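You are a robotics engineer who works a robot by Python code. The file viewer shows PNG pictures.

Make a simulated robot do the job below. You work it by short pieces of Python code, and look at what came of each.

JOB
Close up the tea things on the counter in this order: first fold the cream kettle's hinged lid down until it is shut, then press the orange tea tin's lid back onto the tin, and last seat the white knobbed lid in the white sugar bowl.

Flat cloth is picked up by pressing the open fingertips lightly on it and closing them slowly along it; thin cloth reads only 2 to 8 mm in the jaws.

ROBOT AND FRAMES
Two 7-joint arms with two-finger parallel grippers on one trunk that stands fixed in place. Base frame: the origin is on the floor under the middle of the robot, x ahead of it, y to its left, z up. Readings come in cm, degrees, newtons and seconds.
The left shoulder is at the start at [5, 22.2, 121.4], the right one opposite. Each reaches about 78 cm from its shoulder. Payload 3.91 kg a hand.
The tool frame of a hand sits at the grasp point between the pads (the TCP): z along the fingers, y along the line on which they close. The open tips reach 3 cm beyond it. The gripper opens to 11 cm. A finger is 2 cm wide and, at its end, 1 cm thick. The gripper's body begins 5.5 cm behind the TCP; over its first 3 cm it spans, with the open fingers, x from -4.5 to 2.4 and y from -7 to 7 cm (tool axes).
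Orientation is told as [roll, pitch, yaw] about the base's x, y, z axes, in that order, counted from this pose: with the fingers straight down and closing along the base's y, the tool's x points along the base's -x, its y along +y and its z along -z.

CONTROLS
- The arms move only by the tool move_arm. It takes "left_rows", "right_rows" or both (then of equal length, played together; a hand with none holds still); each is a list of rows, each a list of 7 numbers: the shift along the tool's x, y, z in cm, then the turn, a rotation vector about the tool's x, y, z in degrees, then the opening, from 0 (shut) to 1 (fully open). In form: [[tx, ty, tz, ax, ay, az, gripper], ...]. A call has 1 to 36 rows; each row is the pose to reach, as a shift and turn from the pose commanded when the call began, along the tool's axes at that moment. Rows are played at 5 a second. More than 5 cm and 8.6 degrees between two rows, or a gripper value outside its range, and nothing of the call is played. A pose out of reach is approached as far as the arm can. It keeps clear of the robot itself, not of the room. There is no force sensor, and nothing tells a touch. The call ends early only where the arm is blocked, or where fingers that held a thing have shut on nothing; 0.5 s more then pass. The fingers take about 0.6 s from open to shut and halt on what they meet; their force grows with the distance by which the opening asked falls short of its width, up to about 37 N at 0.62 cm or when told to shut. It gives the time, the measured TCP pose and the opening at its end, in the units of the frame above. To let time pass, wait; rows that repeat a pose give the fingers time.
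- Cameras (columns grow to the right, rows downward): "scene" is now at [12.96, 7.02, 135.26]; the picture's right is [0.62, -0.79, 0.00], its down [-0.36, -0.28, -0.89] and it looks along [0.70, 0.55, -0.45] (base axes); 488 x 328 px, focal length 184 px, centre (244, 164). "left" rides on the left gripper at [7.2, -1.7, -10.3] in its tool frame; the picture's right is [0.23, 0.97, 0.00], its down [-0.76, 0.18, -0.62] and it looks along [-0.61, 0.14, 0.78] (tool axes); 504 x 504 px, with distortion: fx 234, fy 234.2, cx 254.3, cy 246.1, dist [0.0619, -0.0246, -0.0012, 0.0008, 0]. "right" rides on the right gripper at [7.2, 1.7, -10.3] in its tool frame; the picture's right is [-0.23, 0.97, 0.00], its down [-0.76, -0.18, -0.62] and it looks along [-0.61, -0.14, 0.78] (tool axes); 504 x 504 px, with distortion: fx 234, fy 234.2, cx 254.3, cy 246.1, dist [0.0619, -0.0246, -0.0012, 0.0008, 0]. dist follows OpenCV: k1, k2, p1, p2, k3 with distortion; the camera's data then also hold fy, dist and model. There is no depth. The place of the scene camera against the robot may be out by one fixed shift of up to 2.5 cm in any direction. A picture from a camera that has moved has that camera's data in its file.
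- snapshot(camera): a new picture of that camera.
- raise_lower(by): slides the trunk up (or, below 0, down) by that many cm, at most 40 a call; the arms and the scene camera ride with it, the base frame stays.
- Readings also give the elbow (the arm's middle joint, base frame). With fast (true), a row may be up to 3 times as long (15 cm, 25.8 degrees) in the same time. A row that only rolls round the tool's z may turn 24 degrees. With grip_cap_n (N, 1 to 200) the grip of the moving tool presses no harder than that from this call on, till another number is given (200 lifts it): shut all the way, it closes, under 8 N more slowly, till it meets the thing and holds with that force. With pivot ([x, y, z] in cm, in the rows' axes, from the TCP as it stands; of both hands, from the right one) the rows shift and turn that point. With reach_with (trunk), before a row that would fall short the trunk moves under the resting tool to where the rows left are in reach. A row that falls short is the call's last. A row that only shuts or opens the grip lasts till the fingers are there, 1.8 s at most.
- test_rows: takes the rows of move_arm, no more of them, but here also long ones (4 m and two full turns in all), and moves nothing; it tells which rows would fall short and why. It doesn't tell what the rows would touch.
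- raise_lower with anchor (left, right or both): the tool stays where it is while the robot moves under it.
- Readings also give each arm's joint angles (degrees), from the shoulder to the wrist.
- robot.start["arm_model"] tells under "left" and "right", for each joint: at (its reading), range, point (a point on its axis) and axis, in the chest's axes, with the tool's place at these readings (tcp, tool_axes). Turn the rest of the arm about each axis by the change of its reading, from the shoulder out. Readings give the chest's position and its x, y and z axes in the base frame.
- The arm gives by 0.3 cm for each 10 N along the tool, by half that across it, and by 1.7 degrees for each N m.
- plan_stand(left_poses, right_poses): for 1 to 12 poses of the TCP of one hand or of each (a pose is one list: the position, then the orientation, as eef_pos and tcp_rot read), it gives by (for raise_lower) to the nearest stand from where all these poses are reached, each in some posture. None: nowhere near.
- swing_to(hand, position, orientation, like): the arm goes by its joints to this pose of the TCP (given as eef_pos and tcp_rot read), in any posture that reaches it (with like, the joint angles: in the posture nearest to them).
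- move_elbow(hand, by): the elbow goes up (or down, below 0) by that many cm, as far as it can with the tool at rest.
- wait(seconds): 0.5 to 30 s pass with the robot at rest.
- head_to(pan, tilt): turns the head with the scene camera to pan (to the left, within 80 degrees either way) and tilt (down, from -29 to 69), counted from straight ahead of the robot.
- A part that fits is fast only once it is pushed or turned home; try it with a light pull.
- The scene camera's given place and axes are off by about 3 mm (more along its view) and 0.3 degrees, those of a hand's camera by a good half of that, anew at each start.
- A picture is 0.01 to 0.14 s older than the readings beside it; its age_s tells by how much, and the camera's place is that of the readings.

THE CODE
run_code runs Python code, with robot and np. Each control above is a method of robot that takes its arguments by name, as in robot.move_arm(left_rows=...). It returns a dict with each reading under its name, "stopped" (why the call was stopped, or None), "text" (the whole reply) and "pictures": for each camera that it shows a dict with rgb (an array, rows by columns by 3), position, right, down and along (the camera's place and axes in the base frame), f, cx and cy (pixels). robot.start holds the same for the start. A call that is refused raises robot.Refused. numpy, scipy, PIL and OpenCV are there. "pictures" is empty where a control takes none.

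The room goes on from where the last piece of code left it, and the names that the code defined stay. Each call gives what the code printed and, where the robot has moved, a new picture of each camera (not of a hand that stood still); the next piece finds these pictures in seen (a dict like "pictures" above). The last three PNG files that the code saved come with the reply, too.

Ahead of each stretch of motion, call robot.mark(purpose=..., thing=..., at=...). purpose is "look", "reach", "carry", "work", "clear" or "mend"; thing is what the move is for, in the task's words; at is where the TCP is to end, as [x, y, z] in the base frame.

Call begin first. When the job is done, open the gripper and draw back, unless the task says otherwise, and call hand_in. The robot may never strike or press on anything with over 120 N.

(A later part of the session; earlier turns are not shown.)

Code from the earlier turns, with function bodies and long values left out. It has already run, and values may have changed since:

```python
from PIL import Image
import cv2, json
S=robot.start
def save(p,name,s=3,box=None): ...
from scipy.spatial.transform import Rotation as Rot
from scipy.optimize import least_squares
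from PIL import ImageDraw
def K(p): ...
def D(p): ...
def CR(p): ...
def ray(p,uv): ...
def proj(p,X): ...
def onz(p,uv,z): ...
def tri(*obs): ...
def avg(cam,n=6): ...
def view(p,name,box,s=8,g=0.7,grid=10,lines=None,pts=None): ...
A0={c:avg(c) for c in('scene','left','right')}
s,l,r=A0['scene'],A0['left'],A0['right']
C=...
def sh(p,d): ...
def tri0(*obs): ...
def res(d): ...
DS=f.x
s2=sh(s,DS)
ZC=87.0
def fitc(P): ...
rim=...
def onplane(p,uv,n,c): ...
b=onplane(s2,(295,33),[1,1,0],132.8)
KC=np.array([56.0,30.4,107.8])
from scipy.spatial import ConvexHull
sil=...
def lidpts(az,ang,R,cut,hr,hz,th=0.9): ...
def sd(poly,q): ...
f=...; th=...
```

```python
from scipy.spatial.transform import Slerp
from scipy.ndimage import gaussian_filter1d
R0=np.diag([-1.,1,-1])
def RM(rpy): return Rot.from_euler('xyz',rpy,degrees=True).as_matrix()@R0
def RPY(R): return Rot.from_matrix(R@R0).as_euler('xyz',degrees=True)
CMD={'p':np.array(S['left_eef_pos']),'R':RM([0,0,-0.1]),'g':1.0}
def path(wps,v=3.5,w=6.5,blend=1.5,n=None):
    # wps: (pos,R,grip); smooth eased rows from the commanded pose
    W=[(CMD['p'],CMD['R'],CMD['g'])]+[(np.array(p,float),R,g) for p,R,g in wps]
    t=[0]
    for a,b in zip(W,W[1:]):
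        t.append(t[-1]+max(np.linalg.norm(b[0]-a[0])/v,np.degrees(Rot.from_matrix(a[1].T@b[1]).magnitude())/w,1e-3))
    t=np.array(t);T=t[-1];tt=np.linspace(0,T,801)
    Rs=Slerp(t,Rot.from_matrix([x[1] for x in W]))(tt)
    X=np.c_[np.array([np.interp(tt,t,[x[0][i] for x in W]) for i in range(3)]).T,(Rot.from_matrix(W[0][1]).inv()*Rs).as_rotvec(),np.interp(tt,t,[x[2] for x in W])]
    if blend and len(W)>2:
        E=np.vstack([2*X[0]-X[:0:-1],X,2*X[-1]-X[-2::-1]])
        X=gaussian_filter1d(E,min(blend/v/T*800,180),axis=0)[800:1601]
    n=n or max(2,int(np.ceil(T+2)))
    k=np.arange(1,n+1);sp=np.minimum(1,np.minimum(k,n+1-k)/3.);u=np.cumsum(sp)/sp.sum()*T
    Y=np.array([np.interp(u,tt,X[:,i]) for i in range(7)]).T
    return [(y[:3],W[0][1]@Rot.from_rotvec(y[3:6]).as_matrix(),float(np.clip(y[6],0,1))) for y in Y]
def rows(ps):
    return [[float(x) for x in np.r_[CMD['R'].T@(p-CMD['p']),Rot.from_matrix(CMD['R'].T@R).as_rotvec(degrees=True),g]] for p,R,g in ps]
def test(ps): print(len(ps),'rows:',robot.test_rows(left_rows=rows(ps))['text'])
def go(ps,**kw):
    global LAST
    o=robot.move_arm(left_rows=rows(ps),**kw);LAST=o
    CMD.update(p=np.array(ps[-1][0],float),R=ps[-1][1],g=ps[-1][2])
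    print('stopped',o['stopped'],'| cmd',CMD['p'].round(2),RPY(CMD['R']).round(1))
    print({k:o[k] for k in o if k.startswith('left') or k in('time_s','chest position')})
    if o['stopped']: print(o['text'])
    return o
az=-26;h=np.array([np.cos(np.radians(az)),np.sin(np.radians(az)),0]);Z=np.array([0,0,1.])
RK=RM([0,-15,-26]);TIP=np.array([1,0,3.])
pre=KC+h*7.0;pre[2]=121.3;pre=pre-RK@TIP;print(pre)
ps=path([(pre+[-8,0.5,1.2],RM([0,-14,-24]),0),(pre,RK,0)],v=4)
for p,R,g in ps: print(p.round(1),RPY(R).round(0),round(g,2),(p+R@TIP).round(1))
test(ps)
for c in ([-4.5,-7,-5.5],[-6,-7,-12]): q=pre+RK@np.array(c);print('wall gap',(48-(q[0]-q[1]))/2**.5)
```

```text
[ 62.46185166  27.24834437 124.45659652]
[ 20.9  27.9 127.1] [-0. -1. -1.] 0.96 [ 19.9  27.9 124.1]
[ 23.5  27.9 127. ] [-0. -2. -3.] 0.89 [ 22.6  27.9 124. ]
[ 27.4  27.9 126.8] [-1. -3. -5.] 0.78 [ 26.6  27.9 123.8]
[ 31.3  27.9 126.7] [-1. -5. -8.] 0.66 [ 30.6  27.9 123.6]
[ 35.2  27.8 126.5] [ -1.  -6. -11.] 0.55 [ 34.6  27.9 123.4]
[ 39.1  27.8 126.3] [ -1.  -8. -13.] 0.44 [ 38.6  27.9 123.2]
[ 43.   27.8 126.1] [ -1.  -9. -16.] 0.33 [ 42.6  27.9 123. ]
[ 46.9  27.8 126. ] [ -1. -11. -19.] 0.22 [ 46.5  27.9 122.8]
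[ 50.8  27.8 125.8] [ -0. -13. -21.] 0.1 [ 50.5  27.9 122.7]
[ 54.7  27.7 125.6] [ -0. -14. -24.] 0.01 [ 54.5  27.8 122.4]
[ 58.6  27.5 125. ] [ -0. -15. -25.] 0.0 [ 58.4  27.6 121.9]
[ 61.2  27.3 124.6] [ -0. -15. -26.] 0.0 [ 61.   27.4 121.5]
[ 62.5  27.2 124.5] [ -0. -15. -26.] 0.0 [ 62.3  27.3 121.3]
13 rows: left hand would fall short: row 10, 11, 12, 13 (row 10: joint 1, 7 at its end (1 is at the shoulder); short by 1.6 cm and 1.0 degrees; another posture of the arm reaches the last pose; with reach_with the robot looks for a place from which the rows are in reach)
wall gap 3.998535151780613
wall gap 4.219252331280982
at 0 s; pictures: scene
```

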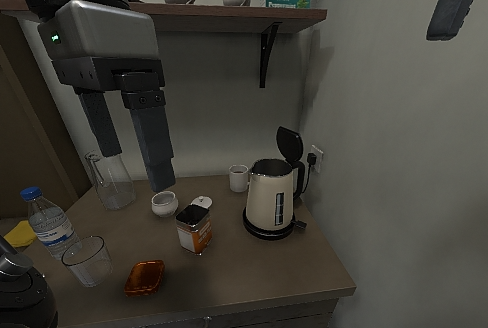

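```python
AM=S['arm_model']['left'];CH=np.array(S['chest position']);RNG=np.array(AM['range'])
def fk(q):
    R=np.eye(3);t=np.zeros(3);pts=[]
    for i in range(7):
        p=np.array(AM['point'][i]);a=np.array(AM['axis'][i]);a=a/np.linalg.norm(a)
        pts.append(R@p+t+CH)
        Ri=Rot.from_rotvec(a*np.radians(q[i]-AM['at'][i])).as_matrix()
        t=R@(p-Ri@p)+t;R=R@Ri
    return R@np.array(AM['tcp'])+t+CH,R@np.array(AM['tool_axes']).T,np.array(pts)
def ik(p,R,q0,reg=0.01):
    q0=np.clip(q0,RNG[:,0]+.1,RNG[:,1]-.1)
    def f(q):
        a,B,_=fk(q);return np.r_[a-p,Rot.from_matrix(R.T@B).as_rotvec(degrees=True)*.5,reg*(q-q0)]
    o=least_squares(f,q0,bounds=(RNG[:,0],RNG[:,1]));return o.x,np.linalg.norm(o.fun[:6])
def sim(ps,q,show=True):
    for p,R,g in ps:
        q,e=ik(p,R,q)
        if show: print(p.round(0),q.round(0),round(e,2),'elbow',fk(q)[2][3].round(0))
    return q
Q0=np.array(S['left_joint angles'])
def Rtilt(yaw,tilt,taz):
    a=np.radians(taz);ax=np.array([np.sin(a),-np.cos(a),0])
    return Rot.from_rotvec(ax*np.radians(tilt)).as_matrix()@RM([0,0,yaw])
for yaw,tilt,taz in [(-26,15,-26),(-10,20,0),(0,20,0),(0,25,20),(10,20,0),(20,25,20),(40,25,20),(64,25,20),(64,35,30)]:
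    R=Rtilt(yaw,tilt,taz);tip=KC+h*8;tip[2]=121.5
    ps=path([(tip-R@np.array([0,0,3]),R,0)],v=4)
    print(yaw,tilt,taz,R[:,2].round(2));test(ps);q=sim(ps,Q0,False);print(q.round(0),fk(q)[2][[3,5]].round(0))
```

```text
-26 15 -26 [ 0.23 -0.11 -0.97]
13 rows: left hand would fall short: row 11, 12, 13 (row 11: joint 1, 7 at its end (1 is at the shoulder); short by 4.0 cm and 3.0 degrees; another posture of the arm reaches the last pose; with reach_with the robot looks for a place from which the rows are in reach)
[ -66.  145.   87.   61.  -82.   91. -172.] [[ 28.  37. 132.]
 [ 53.  27. 141.]]
-10 20 0 [ 0.34  0.   -0.94]
13 rows: left hand would fall short: row 12, 13 (row 12: joint 1, 2 at its end (1 is at the shoulder); short by 0.9 cm and 0.0 degrees; another posture of the arm reaches the last pose; with reach_with the robot looks for a place from which the rows are in reach)
[ -66.  147.   86.   56.  -87.   89. -167.] [[ 29.  37. 132.]
 [ 54.  27. 142.]]
0 20 0 [ 0.34  0.   -0.94]
13 rows: left hand would fall short: row 12, 13 (row 12: joint 1, 2 at its end (1 is at the shoulder); short by 0.9 cm and 0.0 degrees; another posture of the arm reaches the last pose; with reach_with the robot looks for a place from which the rows are in reach)
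[ -66.  147.   86.   56.  -87.   89. -157.] [[ 29.  37. 132.]
 [ 54.  27. 142.]]
0 25 20 [ 0.4   0.14 -0.91]
13 rows: left hand would fall short: row 12, 13 (row 12: joint 1, 2 at its end (1 is at the shoulder); short by 1.0 cm and 1.0 degrees; another posture of the arm reaches the last pose; with reach_with the robot looks for a place from which the rows are in reach)
[ -66.  147.   86.   62.  -95.   90. -152.] [[ 29.  37. 132.]
 [ 53.  24. 141.]]
10 20 0 [ 0.34  0.   -0.94]
13 rows: left hand would fall short: row 12, 13 (row 12: joint 1, 2 at its end (1 is at the shoulder); short by 0.9 cm and 0.0 degrees; another posture of the arm reaches the last pose; with reach_with the robot looks for a place from which the rows are in reach)
[ -66.  147.   86.   56.  -87.   89. -147.] [[ 29.  37. 132.]
 [ 54.  27. 142.]]
20 25 20 [ 0.4   0.14 -0.91]
13 rows: left hand would fall short: row 12, 13 (row 12: joint 1, 2 at its end (1 is at the shoulder); short by 0.9 cm and 1.0 degrees; another posture of the arm reaches the last pose; with reach_with the robot looks for a place from which the rows are in reach)
[ -66.  147.   86.   62.  -95.   90. -132.] [[ 29.  37. 132.]
 [ 53.  24. 141.]]
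40 25 20 [ 0.4   0.14 -0.91]
13 rows: left hand would fall short: row 12, 13 (row 12: joint 1, 2 at its end (1 is at the shoulder); short by 0.7 cm and 1.0 degrees; another posture of the arm reaches the last pose; with reach_with the robot looks for a place from which the rows are in reach)
[ -66.  147.   86.   62.  -95.   90. -112.] [[ 29.  37. 132.]
 [ 53.  24. 141.]]
64 25 20 [ 0.4   0.14 -0.91]
13 rows: left hand would fall short: row 12, 13 (row 12: joint 2 at its end (1 is at the shoulder); short by 0.8 cm and 1.0 degrees; another posture of the arm reaches the last pose; with reach_with the robot looks for a place from which the rows are in reach)
[-66. 147.  86.  62. -95.  90. -88.] [[ 29.  37. 132.]
 [ 53.  24. 141.]]
64 35 30 [ 0.5   0.29 -0.82]
14 rows: left hand would fall short: row 14 (row 14: joint 1, 2 at its end (1 is at the shoulder); short by 0.8 cm and 1.0 degrees; another posture of the arm reaches the last pose; with reach_with the robot looks for a place from which the rows are in reach)
[ -66.  147.   85.   70. -106.   89.  -82.] [[ 29.  37. 132.]
 [ 52.  21. 139.]]
at 0 s; pictures: scene
```

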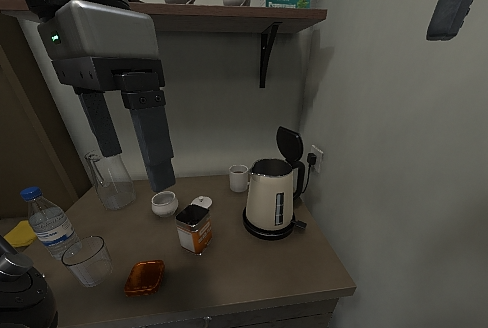

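```python
from scipy.ndimage import map_coordinates
def ortho(p,z,c,half=7,res=0.02,g=0.7,grid=1,lines=None):
    n=int(2*half/res);a=(np.arange(n)+.5)*res-half
    X,Y=np.meshgrid(c[0]-a,c[1]-a,indexing='ij')   # up=+x, left=+y
    uv=proj(p,np.c_[X.ravel(),Y.ravel(),np.full(X.size,z)]).astype(np.float32).reshape(n,n,2)
    im=cv2.remap(p['rgb'],uv[...,0],uv[...,1],cv2.INTER_CUBIC)
    im=Image.fromarray((255*(im/255.)**g).astype(np.uint8));d=ImageDraw.Draw(im)
    T=lambda x,y:((c[1]+half-y)/res,(c[0]+half-x)/res)
    if grid:
      for x in np.arange(np.ceil((c[0]-half)/grid)*grid,c[0]+half,grid):
        d.text((2,T(x,0)[1]-5),'%g'%x,fill='yellow')
        for y in np.arange(np.ceil((c[1]-half)/grid)*grid,c[1]+half,grid):
            u,v=T(x,y);d.ellipse([u-1,v-1,u+1,v+1],fill='cyan');d.text((u-5,2),'%g'%y,fill='yellow')
    for L,col in (lines or []): d.line([T(q[0],q[1]) for q in L],fill=col)
    return im
def cat(ims,name):
    W=Image.new('RGB',(sum(i.width for i in ims),max(i.height for i in ims)));x=0
    for i in ims: W.paste(i,(x,0));x+=i.width
    W.save(name)
cat([ortho(p,88.5,(19.6,44)) for p in (l,s2)],'a.png')
cat([ortho(p,98,(34.7,42.6),half=6,res=0.024) for p in (l,s2,r)],'b.png')
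print('glass rim',tri((l,(441,110)),(s2,(83,250))), 'bottle cap',onplane(s2,(31,192),[0,1,0],69))
cat([ortho(p,99,(15,52),half=15,res=0.045,grid=2) for p in (l,s2)],'c.png')
```

```text
glass rim (array([12.43, 56.4 , 94.56]), [0.08, 0.08]) bottle cap [  9.6543773   69.         107.64070903]
at 0 s; pictures: a.png, b.png, c.png
```

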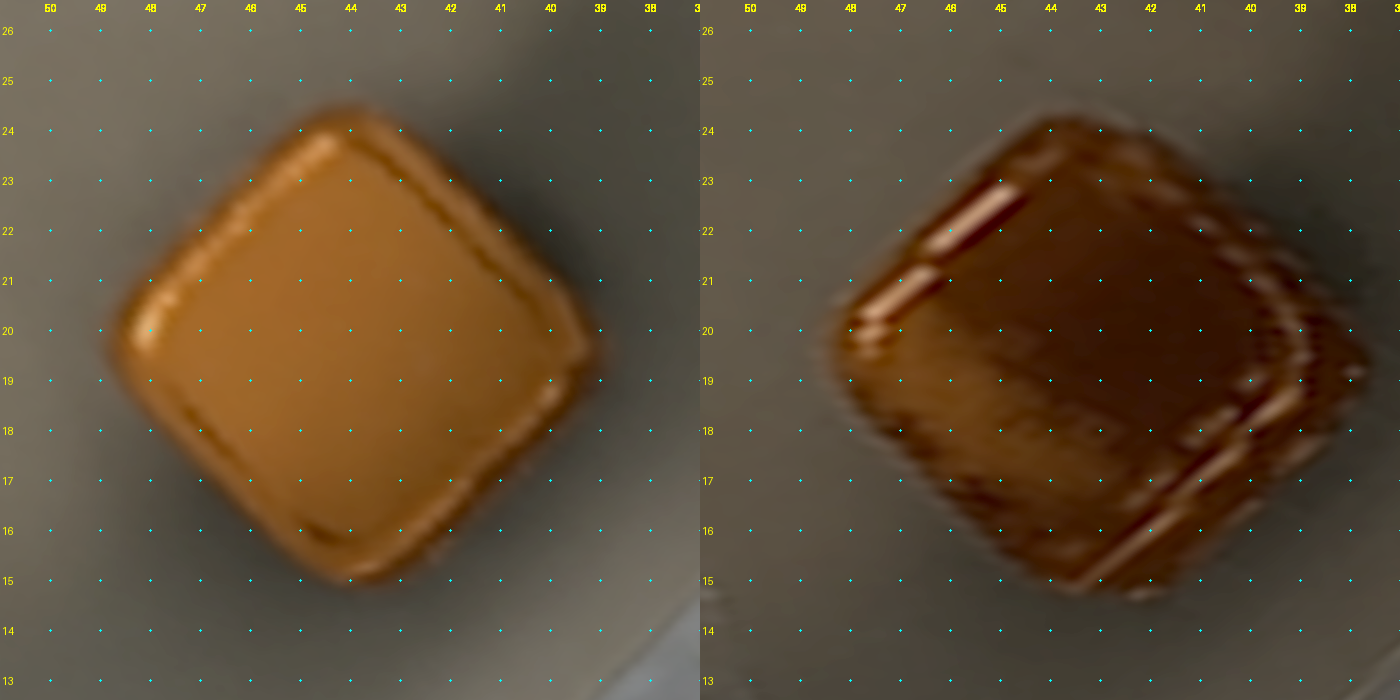

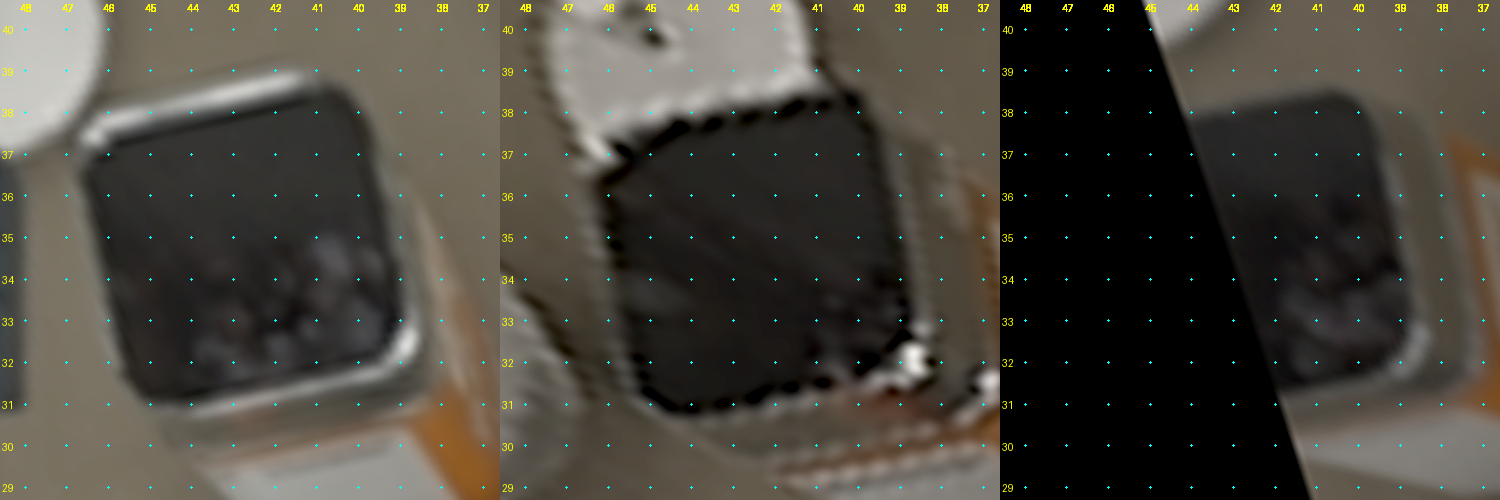

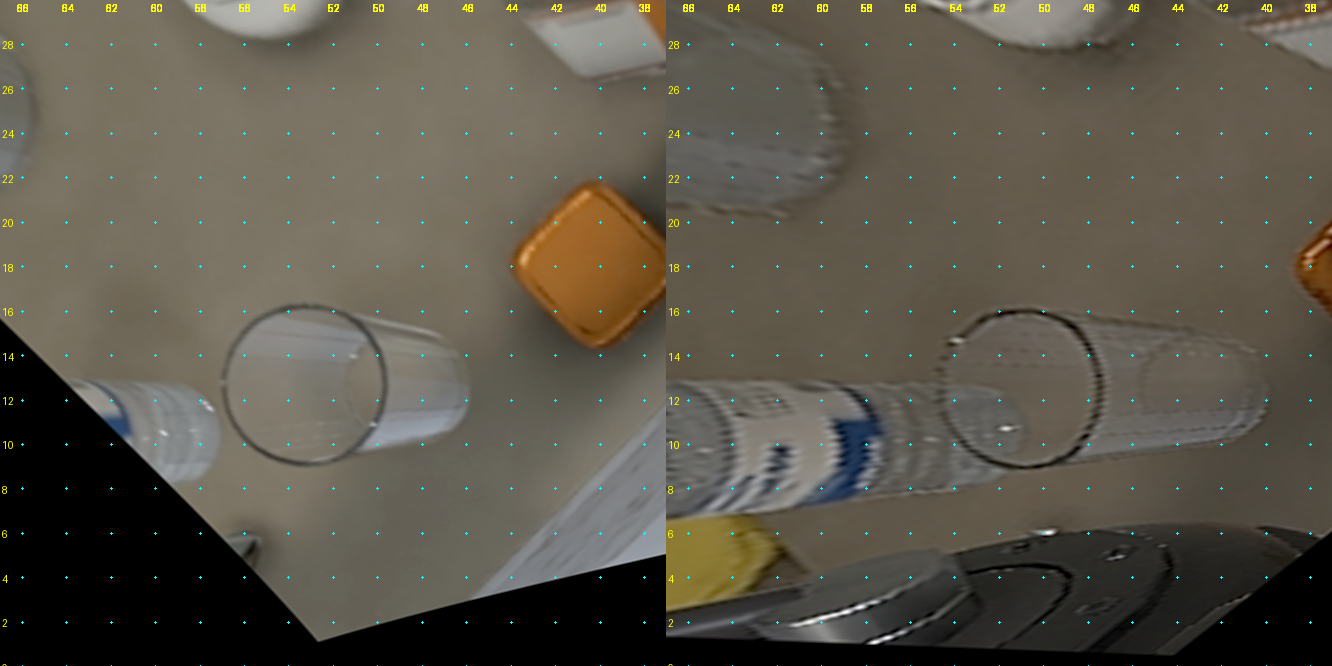

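```python
TIP=np.array([0,1,3.]);H=KC+h*6.05+Z*0.6
def arc(a,rho=7.7): a=np.radians(a);return H+rho*(-h*np.cos(a)+Z*np.sin(a))
for tilt in (22,26,30,34):
    RK=Rtilt(64,tilt,-26)
    pre=KC+h*6.0;pre[2]=121.3;pre=pre-RK@TIP
    ps=path([(pre+[-6,1.5,1.0],Rtilt(58,tilt-2,-26),0),(pre,RK,0)],v=4)
    ps2=[(arc(a)-RK@TIP,RK,0) for a in (108,95,80,60,40,20,3)]
    print(tilt);test(ps+ps2);q=sim(ps+ps2[:1],Q0,False);print(q.round(0),fk(q)[2][[3,5]].round(0))
```

```text
22
20 rows: left hand would fall short: row 14 (row 14: joint 1, 2 at its end (1 is at the shoulder); short by 1.1 cm and 0.0 degrees; another posture of the arm reaches the last pose; with reach_with the robot looks for a place from which the rows are in reach)
[-66. 147.  72.  52. -68.  77. -99.] [[ 29.  37. 131.]
 [ 57.  30. 136.]]
26
21 rows: every row is in reach
[ -58.  147.   56.   57.  -55.   66. -101.] [[ 28.  37. 134.]
 [ 56.  31. 136.]]
30
21 rows: every row is in reach
[ -52.  147.   44.   62.  -46.   57. -103.] [[ 26.  37. 136.]
 [ 54.  31. 135.]]
34
21 rows: every row is in reach
[ -48.  147.   36.   67.  -39.   49. -106.] [[ 25.  37. 137.]
 [ 53.  32. 135.]]
at 0 s; pictures: scene
```

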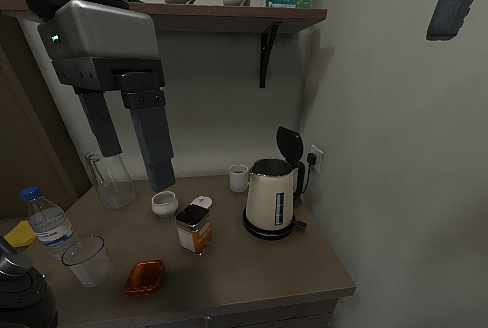

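```python
tilt=30;RK=Rtilt(64,tilt,-26)
pre=KC+h*6.0;pre[2]=121.0;pre=pre-RK@TIP
ps=path([(pre+[-6,1.2,1.0],Rtilt(58,tilt-2,-26),0),(pre,RK,0)],v=4)
robot.mark(purpose='reach',thing="cream kettle's hinged lid",at=[float(x) for x in pre])
o=go(ps)
A1={c:avg(c) for c in('scene','left')}
LP=lidpts(-26.15,81.63,5.66,4.19,6.03,0.63,1.0)
t=np.linspace(0,2*np.pi,90);circ=lambda c,r:np.array(c)+r*np.c_[np.cos(t),np.sin(t),0*t]
view(A1['left'],'a.png',(0,0,504,330),3,grid=20,lines=[(LP,'red'),(circ(KC,5.8),'lime')])
view(sh(A1['scene'],DS),'b.png',(200,50,345,250),5,lines=[(LP,'red')])
```

```text
stopped None | cmd [ 60.82  28.05 124.1 ] [-30.   0.  64.]
{'time_s': 3.4, 'left_eef_pos': [60.93, 28.19, 124.06], 'left_tcp_rot': [-30.1, 0.1, 64.1], 'left_grip_width': 0.02, 'left_joint angles': [-47.1, 144.3, 47.1, 63.2, -48.3, 64.2, -101.5], 'left_elbow': [24.35, 38.38, 137.6], "left joints allow a turn about the tool's z of": [70.0, -270.0], 'chest position': [-0.03, -0.13, 121.38]}
at 3 s; pictures: scene, left, a.png, b.png
```

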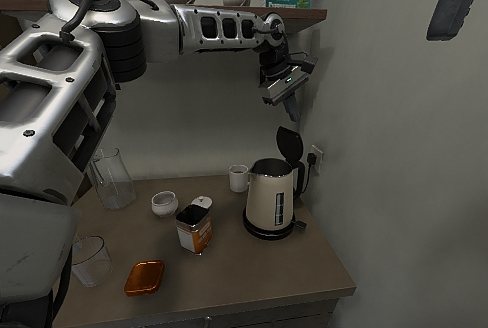

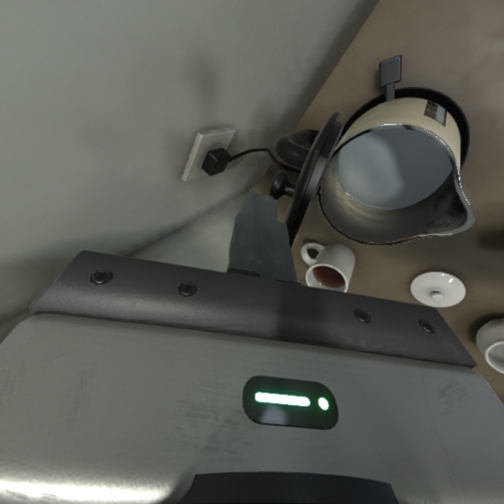

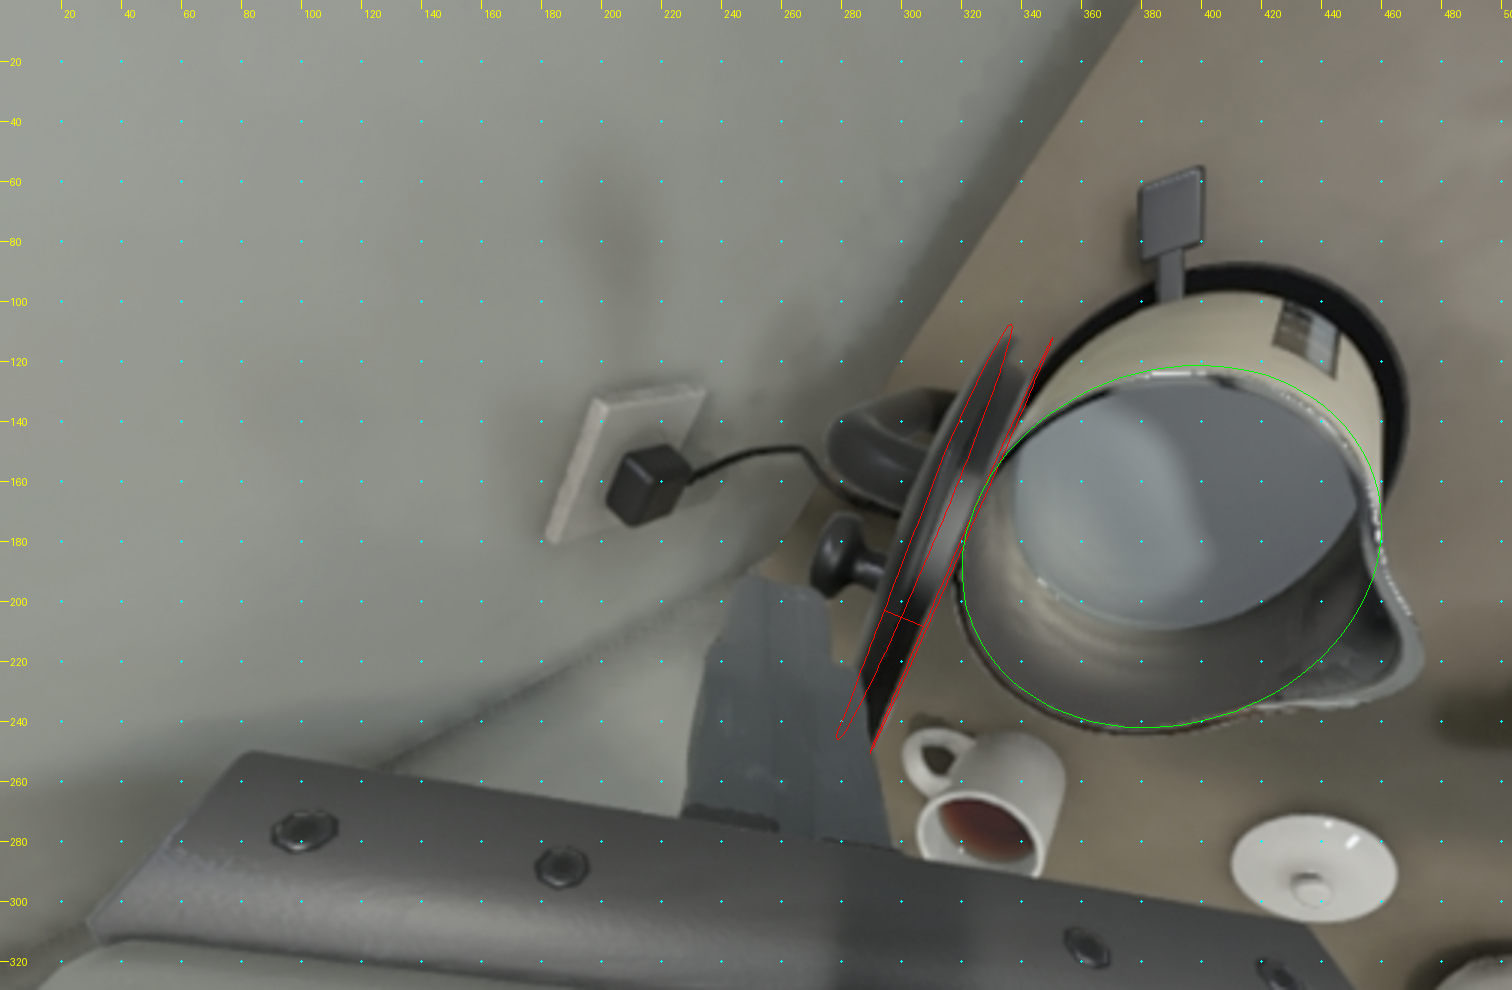

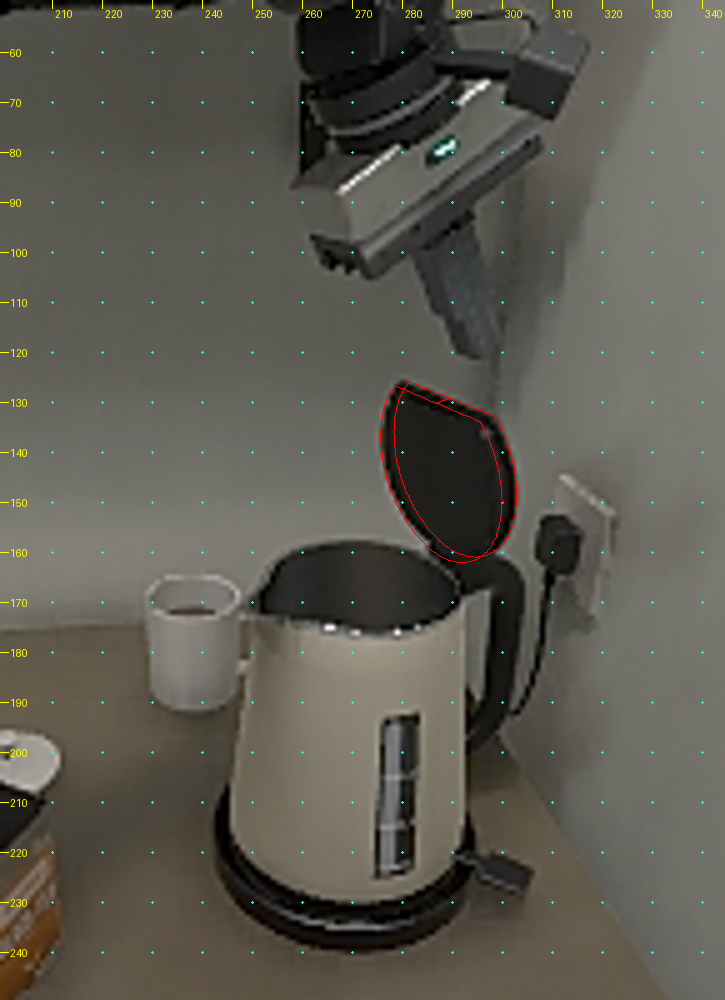

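```python
l1=A1['left'];s1=sh(A1['scene'],DS);n=np.array([-h[1],h[0],0])
view(l1,'a.png',(250,100,360,260),8,g=0.5)
loc=lambda X:np.array([(X-KC)@h,(X-KC)@n,X[2]]).round(2)
print('cam',loc(l1['position']))
for nm,q in dict(knobc=(279,185),knobtop=(273,183),stem=(295,190.5),dome=(297,190),chord=(303,203),spout=(473,219)).items(): print(nm,loc(onplane(l1,q,n,n@KC+0.2)))
print('far corner',loc(tri0((l1,(290,247)),(s1,(279.5,126)))))
print('spout',loc(tri0((l1,(473,219)),(r,(458,196)))),loc(tri0((l1,(473,219)),(s1,(247.5,171.5)))))
riml=[(319,192),(323,170),(335,149),(355,132),(375,125),(395,123.5),(415,126),(435,135),(450,150),(458,170),(410,239),(390,243),(370,243),(350,238),(333,226),(322,210)]
for z in (107.3,107.8,108.3): print(z,fitc([onz(l1,q,z) for q in riml]),fitc([onz(s1,q,z) for q in rim]))
print('sugar knob',tri((l1,(437,296)),(l,(330.5,254.5))),tri((l1,(437,296)),(l,(330.5,254.5)),(s2,(200.6,197))))
print('switch',tri((l1,(400.5,55)),(l,(186.5,256))),tri((l1,(379,62)),(l,(186.5,263))))
view(l1,'b.png',(400,255,504,380),8,g=1)
```

```text
cam [  1.54  -7.22 133.87]
knobc [  7.28   0.2  116.32]
knobtop [  7.78   0.2  116.46]
stem [  5.95   0.2  116.01]
dome [  5.87   0.2  115.75]
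chord [  4.67   0.2  117.52]
spout [ -8.69   0.2  105.23]
far corner [  4.06   3.4  118.79]
spout [ -7.67  -0.53 108.37] [ -7.96  -0.29 108.05]
107.3 (array([56.21, 30.69,  5.98]), np.float64(0.07)) (array([56.88, 30.95,  5.92]), np.float64(0.17))
107.8 (array([56.17, 30.55,  5.87]), np.float64(0.06)) (array([56.04, 30.5 ,  5.81]), np.float64(0.16))
108.3 (array([56.13, 30.41,  5.75]), np.float64(0.06)) (array([55.19, 30.04,  5.69]), np.float64(0.16))
sugar knob (array([47.33, 55.22, 89.9 ]), [0.11, 0.11]) (array([47.31, 55.19, 90.03]), [0.17, 0.07, 0.11])
switch (array([56.04, 18.09, 90.51]), [0.02, 0.02]) (array([58.44, 18.22, 90.66]), [0.05, 0.05])
at 3 s; pictures: a.png, b.png
```

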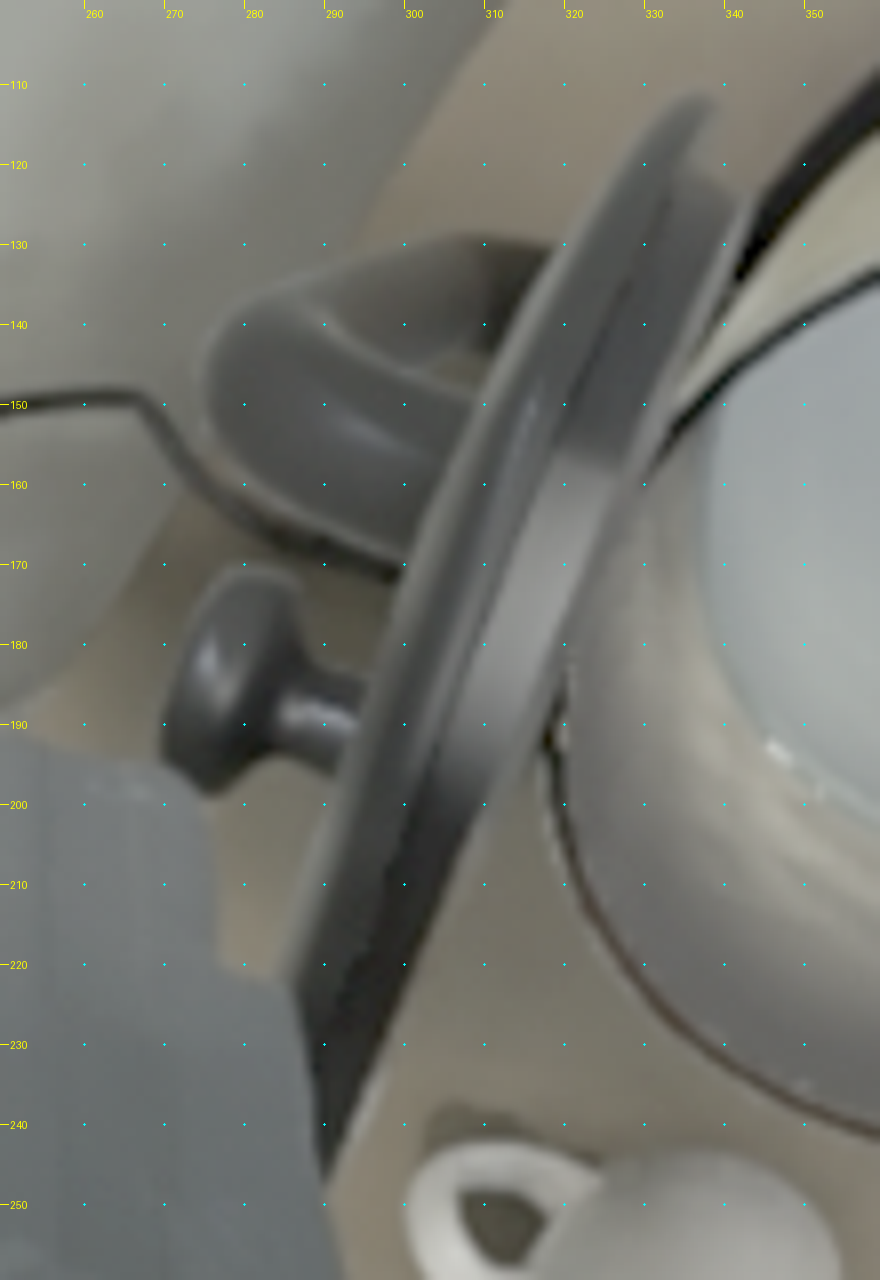

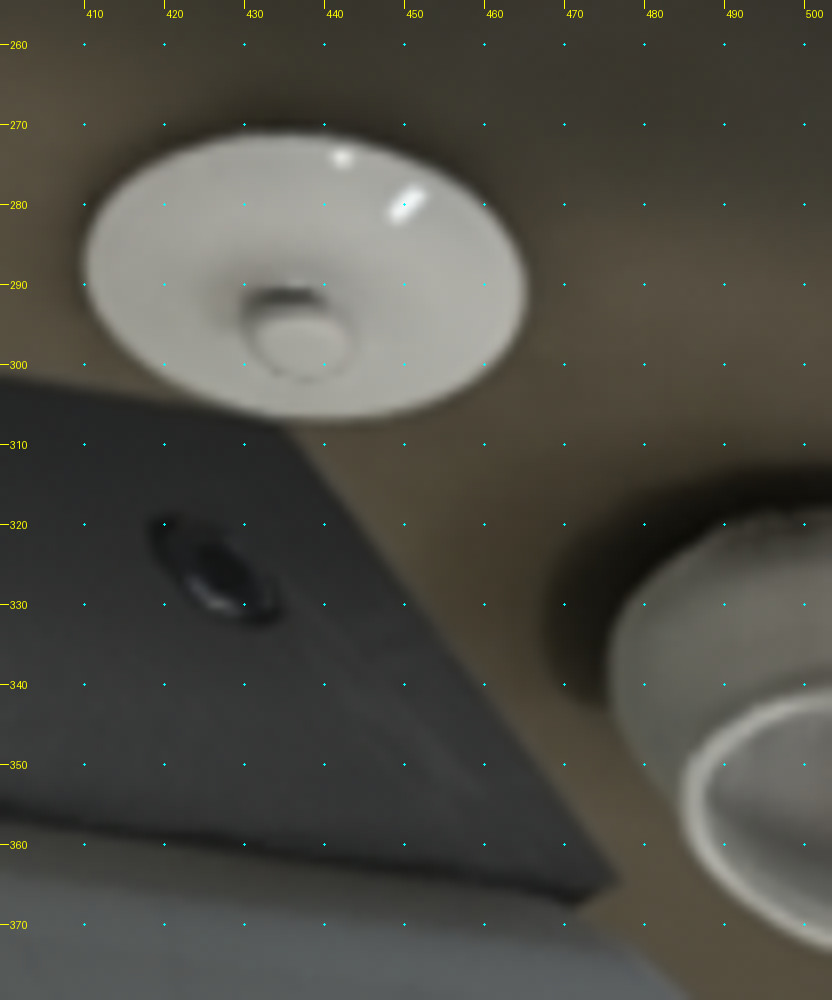

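```python
KC=np.array([56.15,30.5,107.9]);az=-23.5;h=np.array([np.cos(np.radians(az)),np.sin(np.radians(az)),0]);n=np.array([-h[1],h[0],0])
H=KC+h*5.95+Z*0.5
tipp=lambda a,rho=8.0,lat=2.7:H+rho*(-h*np.cos(np.radians(a))+Z*np.sin(np.radians(a)))+n*lat
T=[tipp(92,12.1,0.6),tipp(96,10.8,1.9),tipp(99,9.3,2.6),tipp(97,8.3),tipp(90),tipp(81),tipp(72),tipp(63),tipp(54),tipp(45),tipp(36),tipp(27),tipp(19),tipp(12),tipp(6.5),tipp(2.7),tipp(0.5)]
ps=[(x-RK@TIP,RK,0) for x in T]
tr=robot.test_rows(left_rows=rows(ps));print(tr['text'])
if 'every row' in tr['text']:
    robot.mark(purpose='work',thing="cream kettle's hinged lid",at=[float(x) for x in ps[-1][0]])
    o=go(ps)
    A2={c:avg(c) for c in('scene','left')}
    view(A2['left'],'a.png',(120,30,420,300),4,grid=20,lines=[(circ(KC,5.85),'lime')])
    view(sh(A2['scene'],DS),'b.png',(220,115,335,250),8,g=.55)
```

```text
every row is in reach
stopped None | cmd [ 54.78  34.07 111.57] [-30.   0.  64.]
{'time_s': 7.0, 'left_eef_pos': [54.81, 34.1, 112.03], 'left_tcp_rot': [-30.6, -0.1, 64.2], 'left_grip_width': 0.02, 'left_joint angles': [-43.6, 125.4, 35.5, 88.6, -59.6, 47.7, -99.3], 'left_elbow': [18.56, 45.87, 133.43], "left joints allow a turn about the tool's z of": [70.0, -300.0], 'chest position': [-0.06, -0.17, 121.4]}
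at 7 s; pictures: scene, left, a.png, b.png
```

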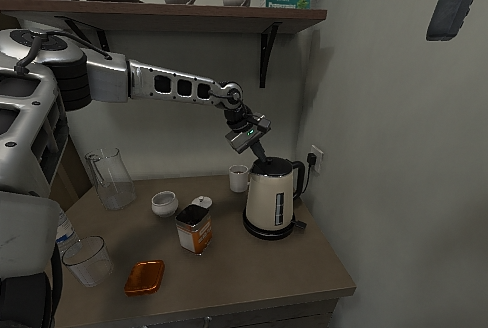

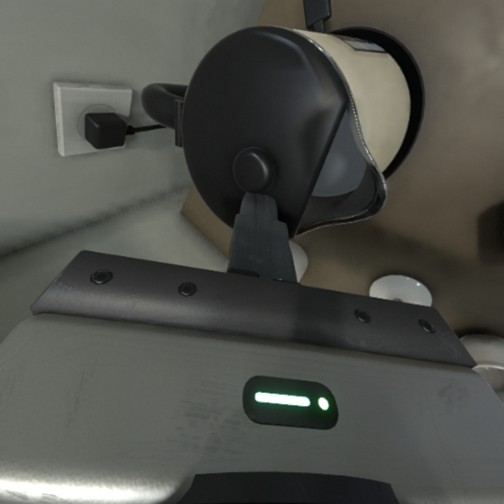

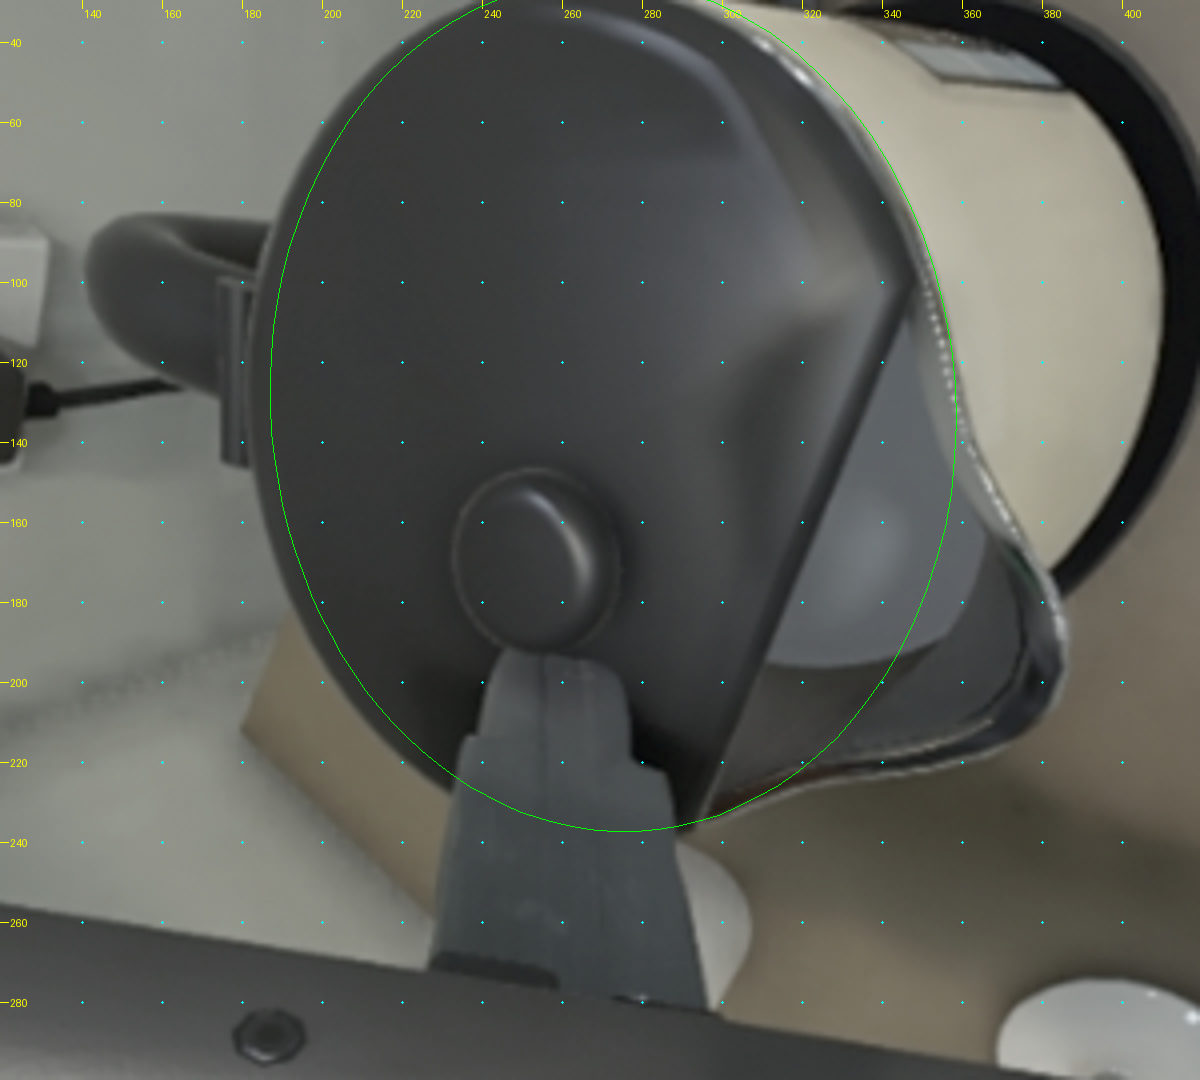

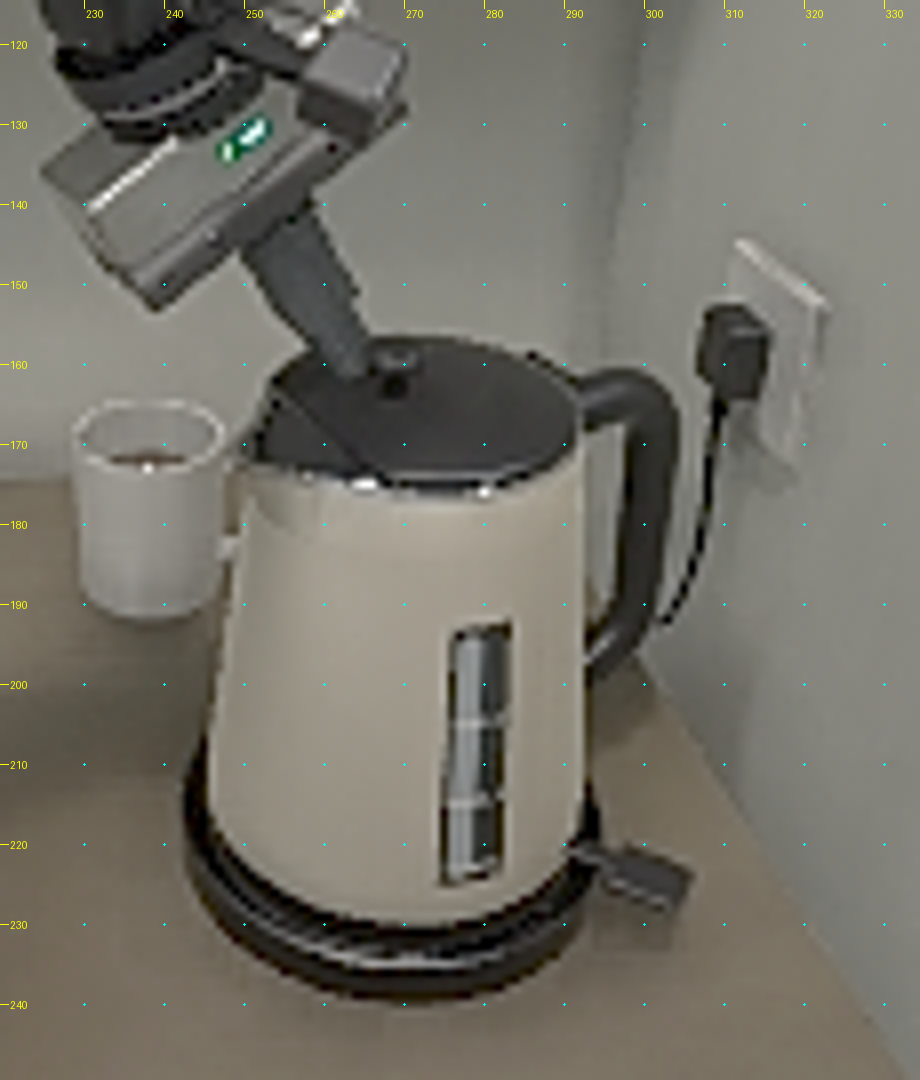

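```python
l2=A2['left'];sc2=sh(A2['scene'],DS)
print('corner',loc(tri0((l2,(346,100)),(sc2,(265.5,171.3)))),'far corner',loc(tri0((l2,(292,238)),(sc2,(253.5,162)))),'knob',loc(tri0((l2,(253,169)),(sc2,(268.8,159.3)))))
view(l2,'a.png',(160,10,400,250),5,g=.5,grid=20,lines=[(circ(KC+Z*0.4,5.85),'lime')])
view(sc2,'b.png',(240,145,310,190),16,g=.5,lines=[(circ(KC+Z*0.4,5.85),'lime')])
```

```text
corner [ -4.55  -3.67 109.17] far corner [ -3.95   4.21 108.4 ] knob [-1.160e+00  8.000e-02  1.104e+02]
at 7 s; pictures: a.png, b.png
```

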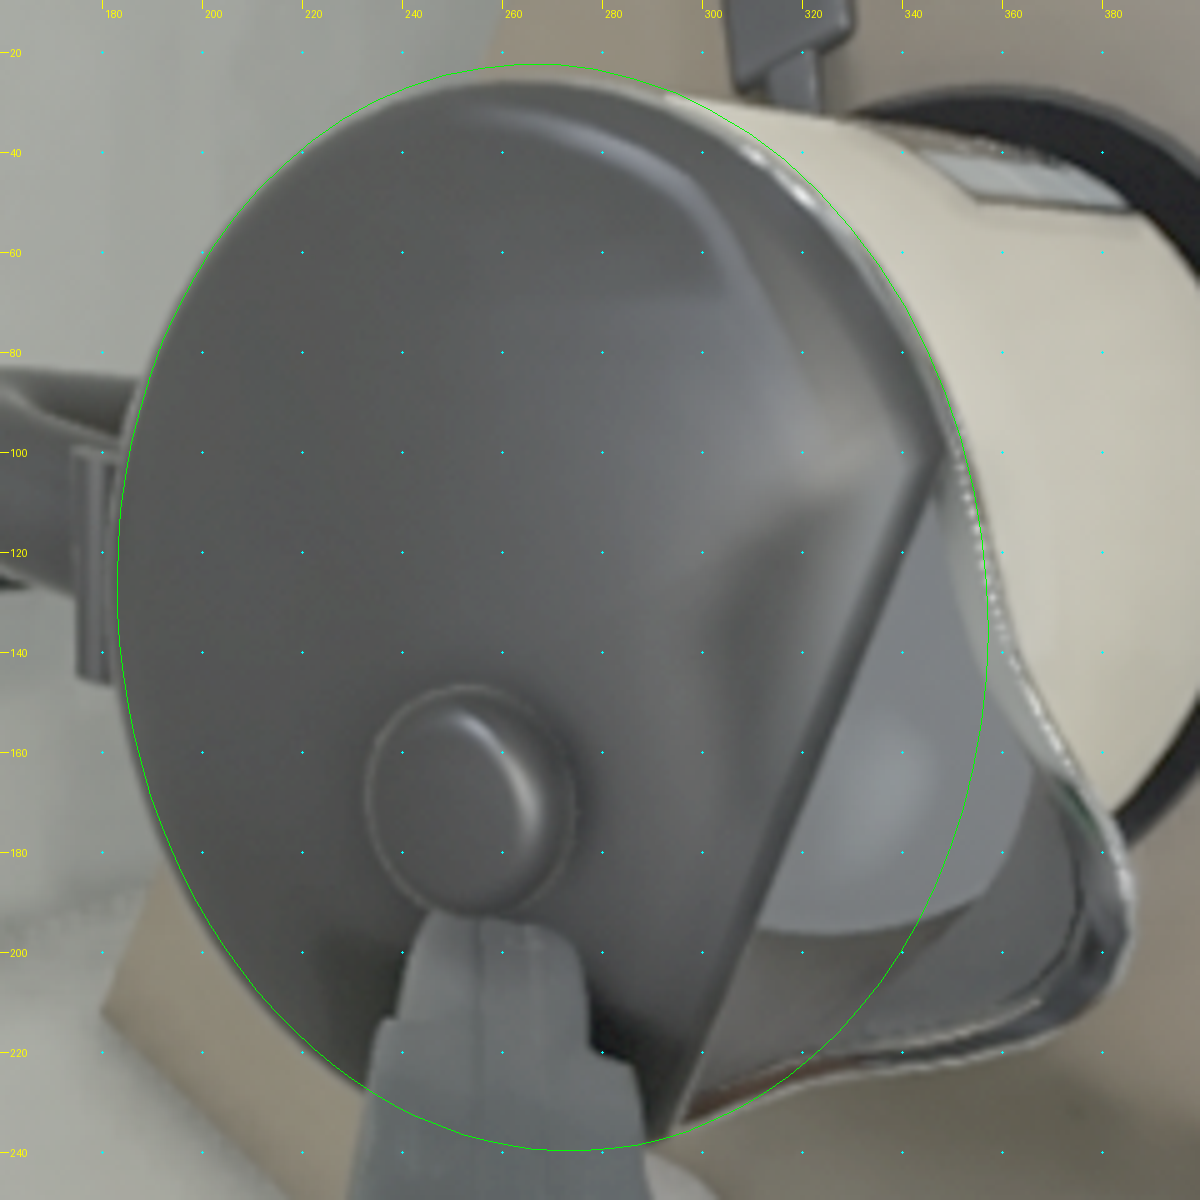

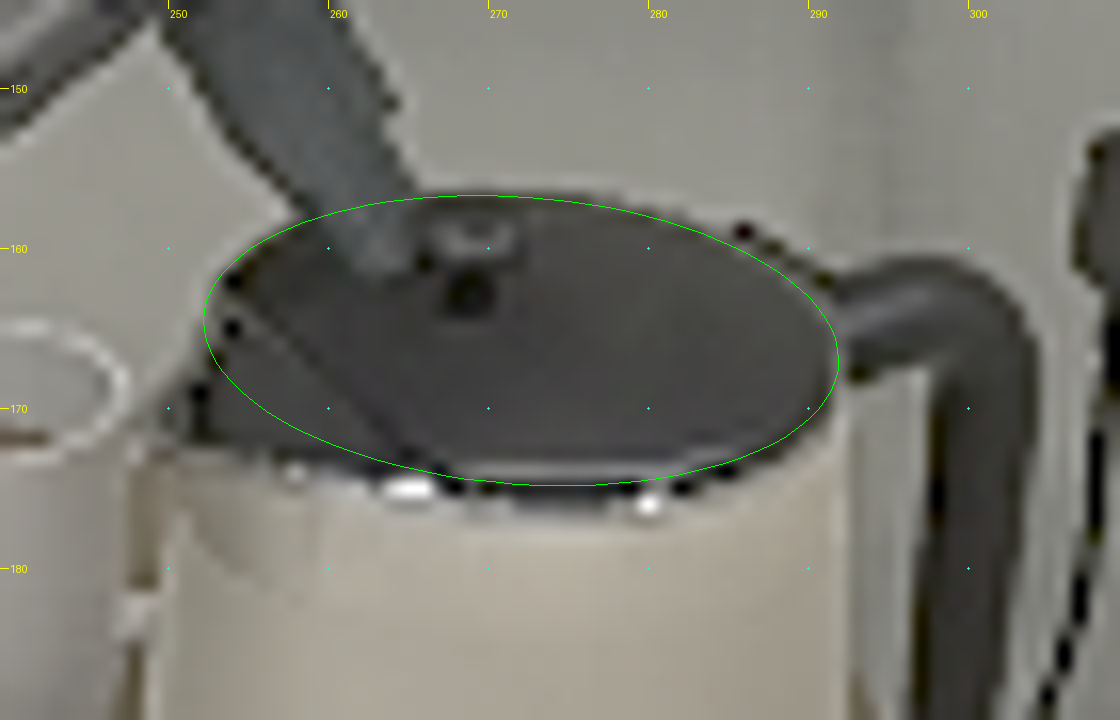

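```python
ps=path([(CMD['p']+[-1.0,0.6,5.5],RK,0),([44,37,117],Rtilt(58,14,-26),0.4),([32.5,40.5,109.5],RM([0,0,50]),0.9)],v=3.8)
for p,R,g in ps: print(p.round(1),RPY(R).round(0),round(g,2),(p+R@np.array([0,1+5.5*g,3])).round(1))
tr=robot.test_rows(left_rows=rows(ps));print(tr['text'])
if 'every row' in tr['text']:
    robot.mark(purpose='clear',thing="cream kettle's hinged lid",at=[float(x) for x in ps[-1][0]])
    o=go(ps)
    A3={c:avg(c) for c in('scene','left')}
    l3=A3['left'];s3=sh(A3['scene'],DS)
    view(s3,'b.png',(240,145,310,190),12,g=.5,lines=[(circ(KC+Z*0.4,5.85),'lime')])
    cat([ortho(p,98,(34.7,42.6),half=6,res=0.017) for p in (l,l3)],'a.png')
```

```text
[ 54.6  34.2 112.8] [-30.  -0.  64.] 0.0 [ 55.1  33.9 109.7]
[ 54.1  34.5 115.1] [-30.  -0.  64.] 0.0 [ 54.6  34.2 112. ]
[ 51.9  35.1 117. ] [-27.  -0.  63.] 0.08 [ 52.   35.1 113.7]
[ 48.4  36.  117. ] [-21.  -1.  61.] 0.22 [ 47.5  36.5 113.4]
[ 44.8  36.8 116.9] [-15.  -1.  59.] 0.37 [ 43.   38.  113.2]
[ 41.6  37.7 115.4] [-11.  -1.  56.] 0.51 [ 39.   39.5 111.8]
[ 38.6  38.7 113.4] [-7. -1. 54.] 0.64 [ 35.3  41.1 109.9]
[ 35.5  39.6 111.5] [-4. -1. 52.] 0.77 [ 31.6  42.7 108.1]
[ 33.5  40.2 110.2] [-1. -0. 51.] 0.86 [ 29.1  43.8 107. ]
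[ 32.5  40.5 109.5] [ 0.  0. 50.] 0.9 [ 27.9  44.3 106.5]
every row is in reach
stopped None | cmd [ 32.5  40.5 109.5] [ 0.  0. 50.]
{'time_s': 9.4, 'left_eef_pos': [32.58, 40.69, 109.4], 'left_tcp_rot': [-0.1, 0.1, 50.2], 'left_grip_width': 9.9, 'left_joint angles': [-0.9, 89.3, 15.8, 117.4, -83.5, 103.6, -101.7], 'left_elbow': [7.08, 51.89, 121.43], "left joints allow a turn about the tool's z of": [70.0, -270.0], 'chest position': [-0.02, -0.13, 121.35]}
at 9 s; pictures: scene, left, b.png, a.png
```

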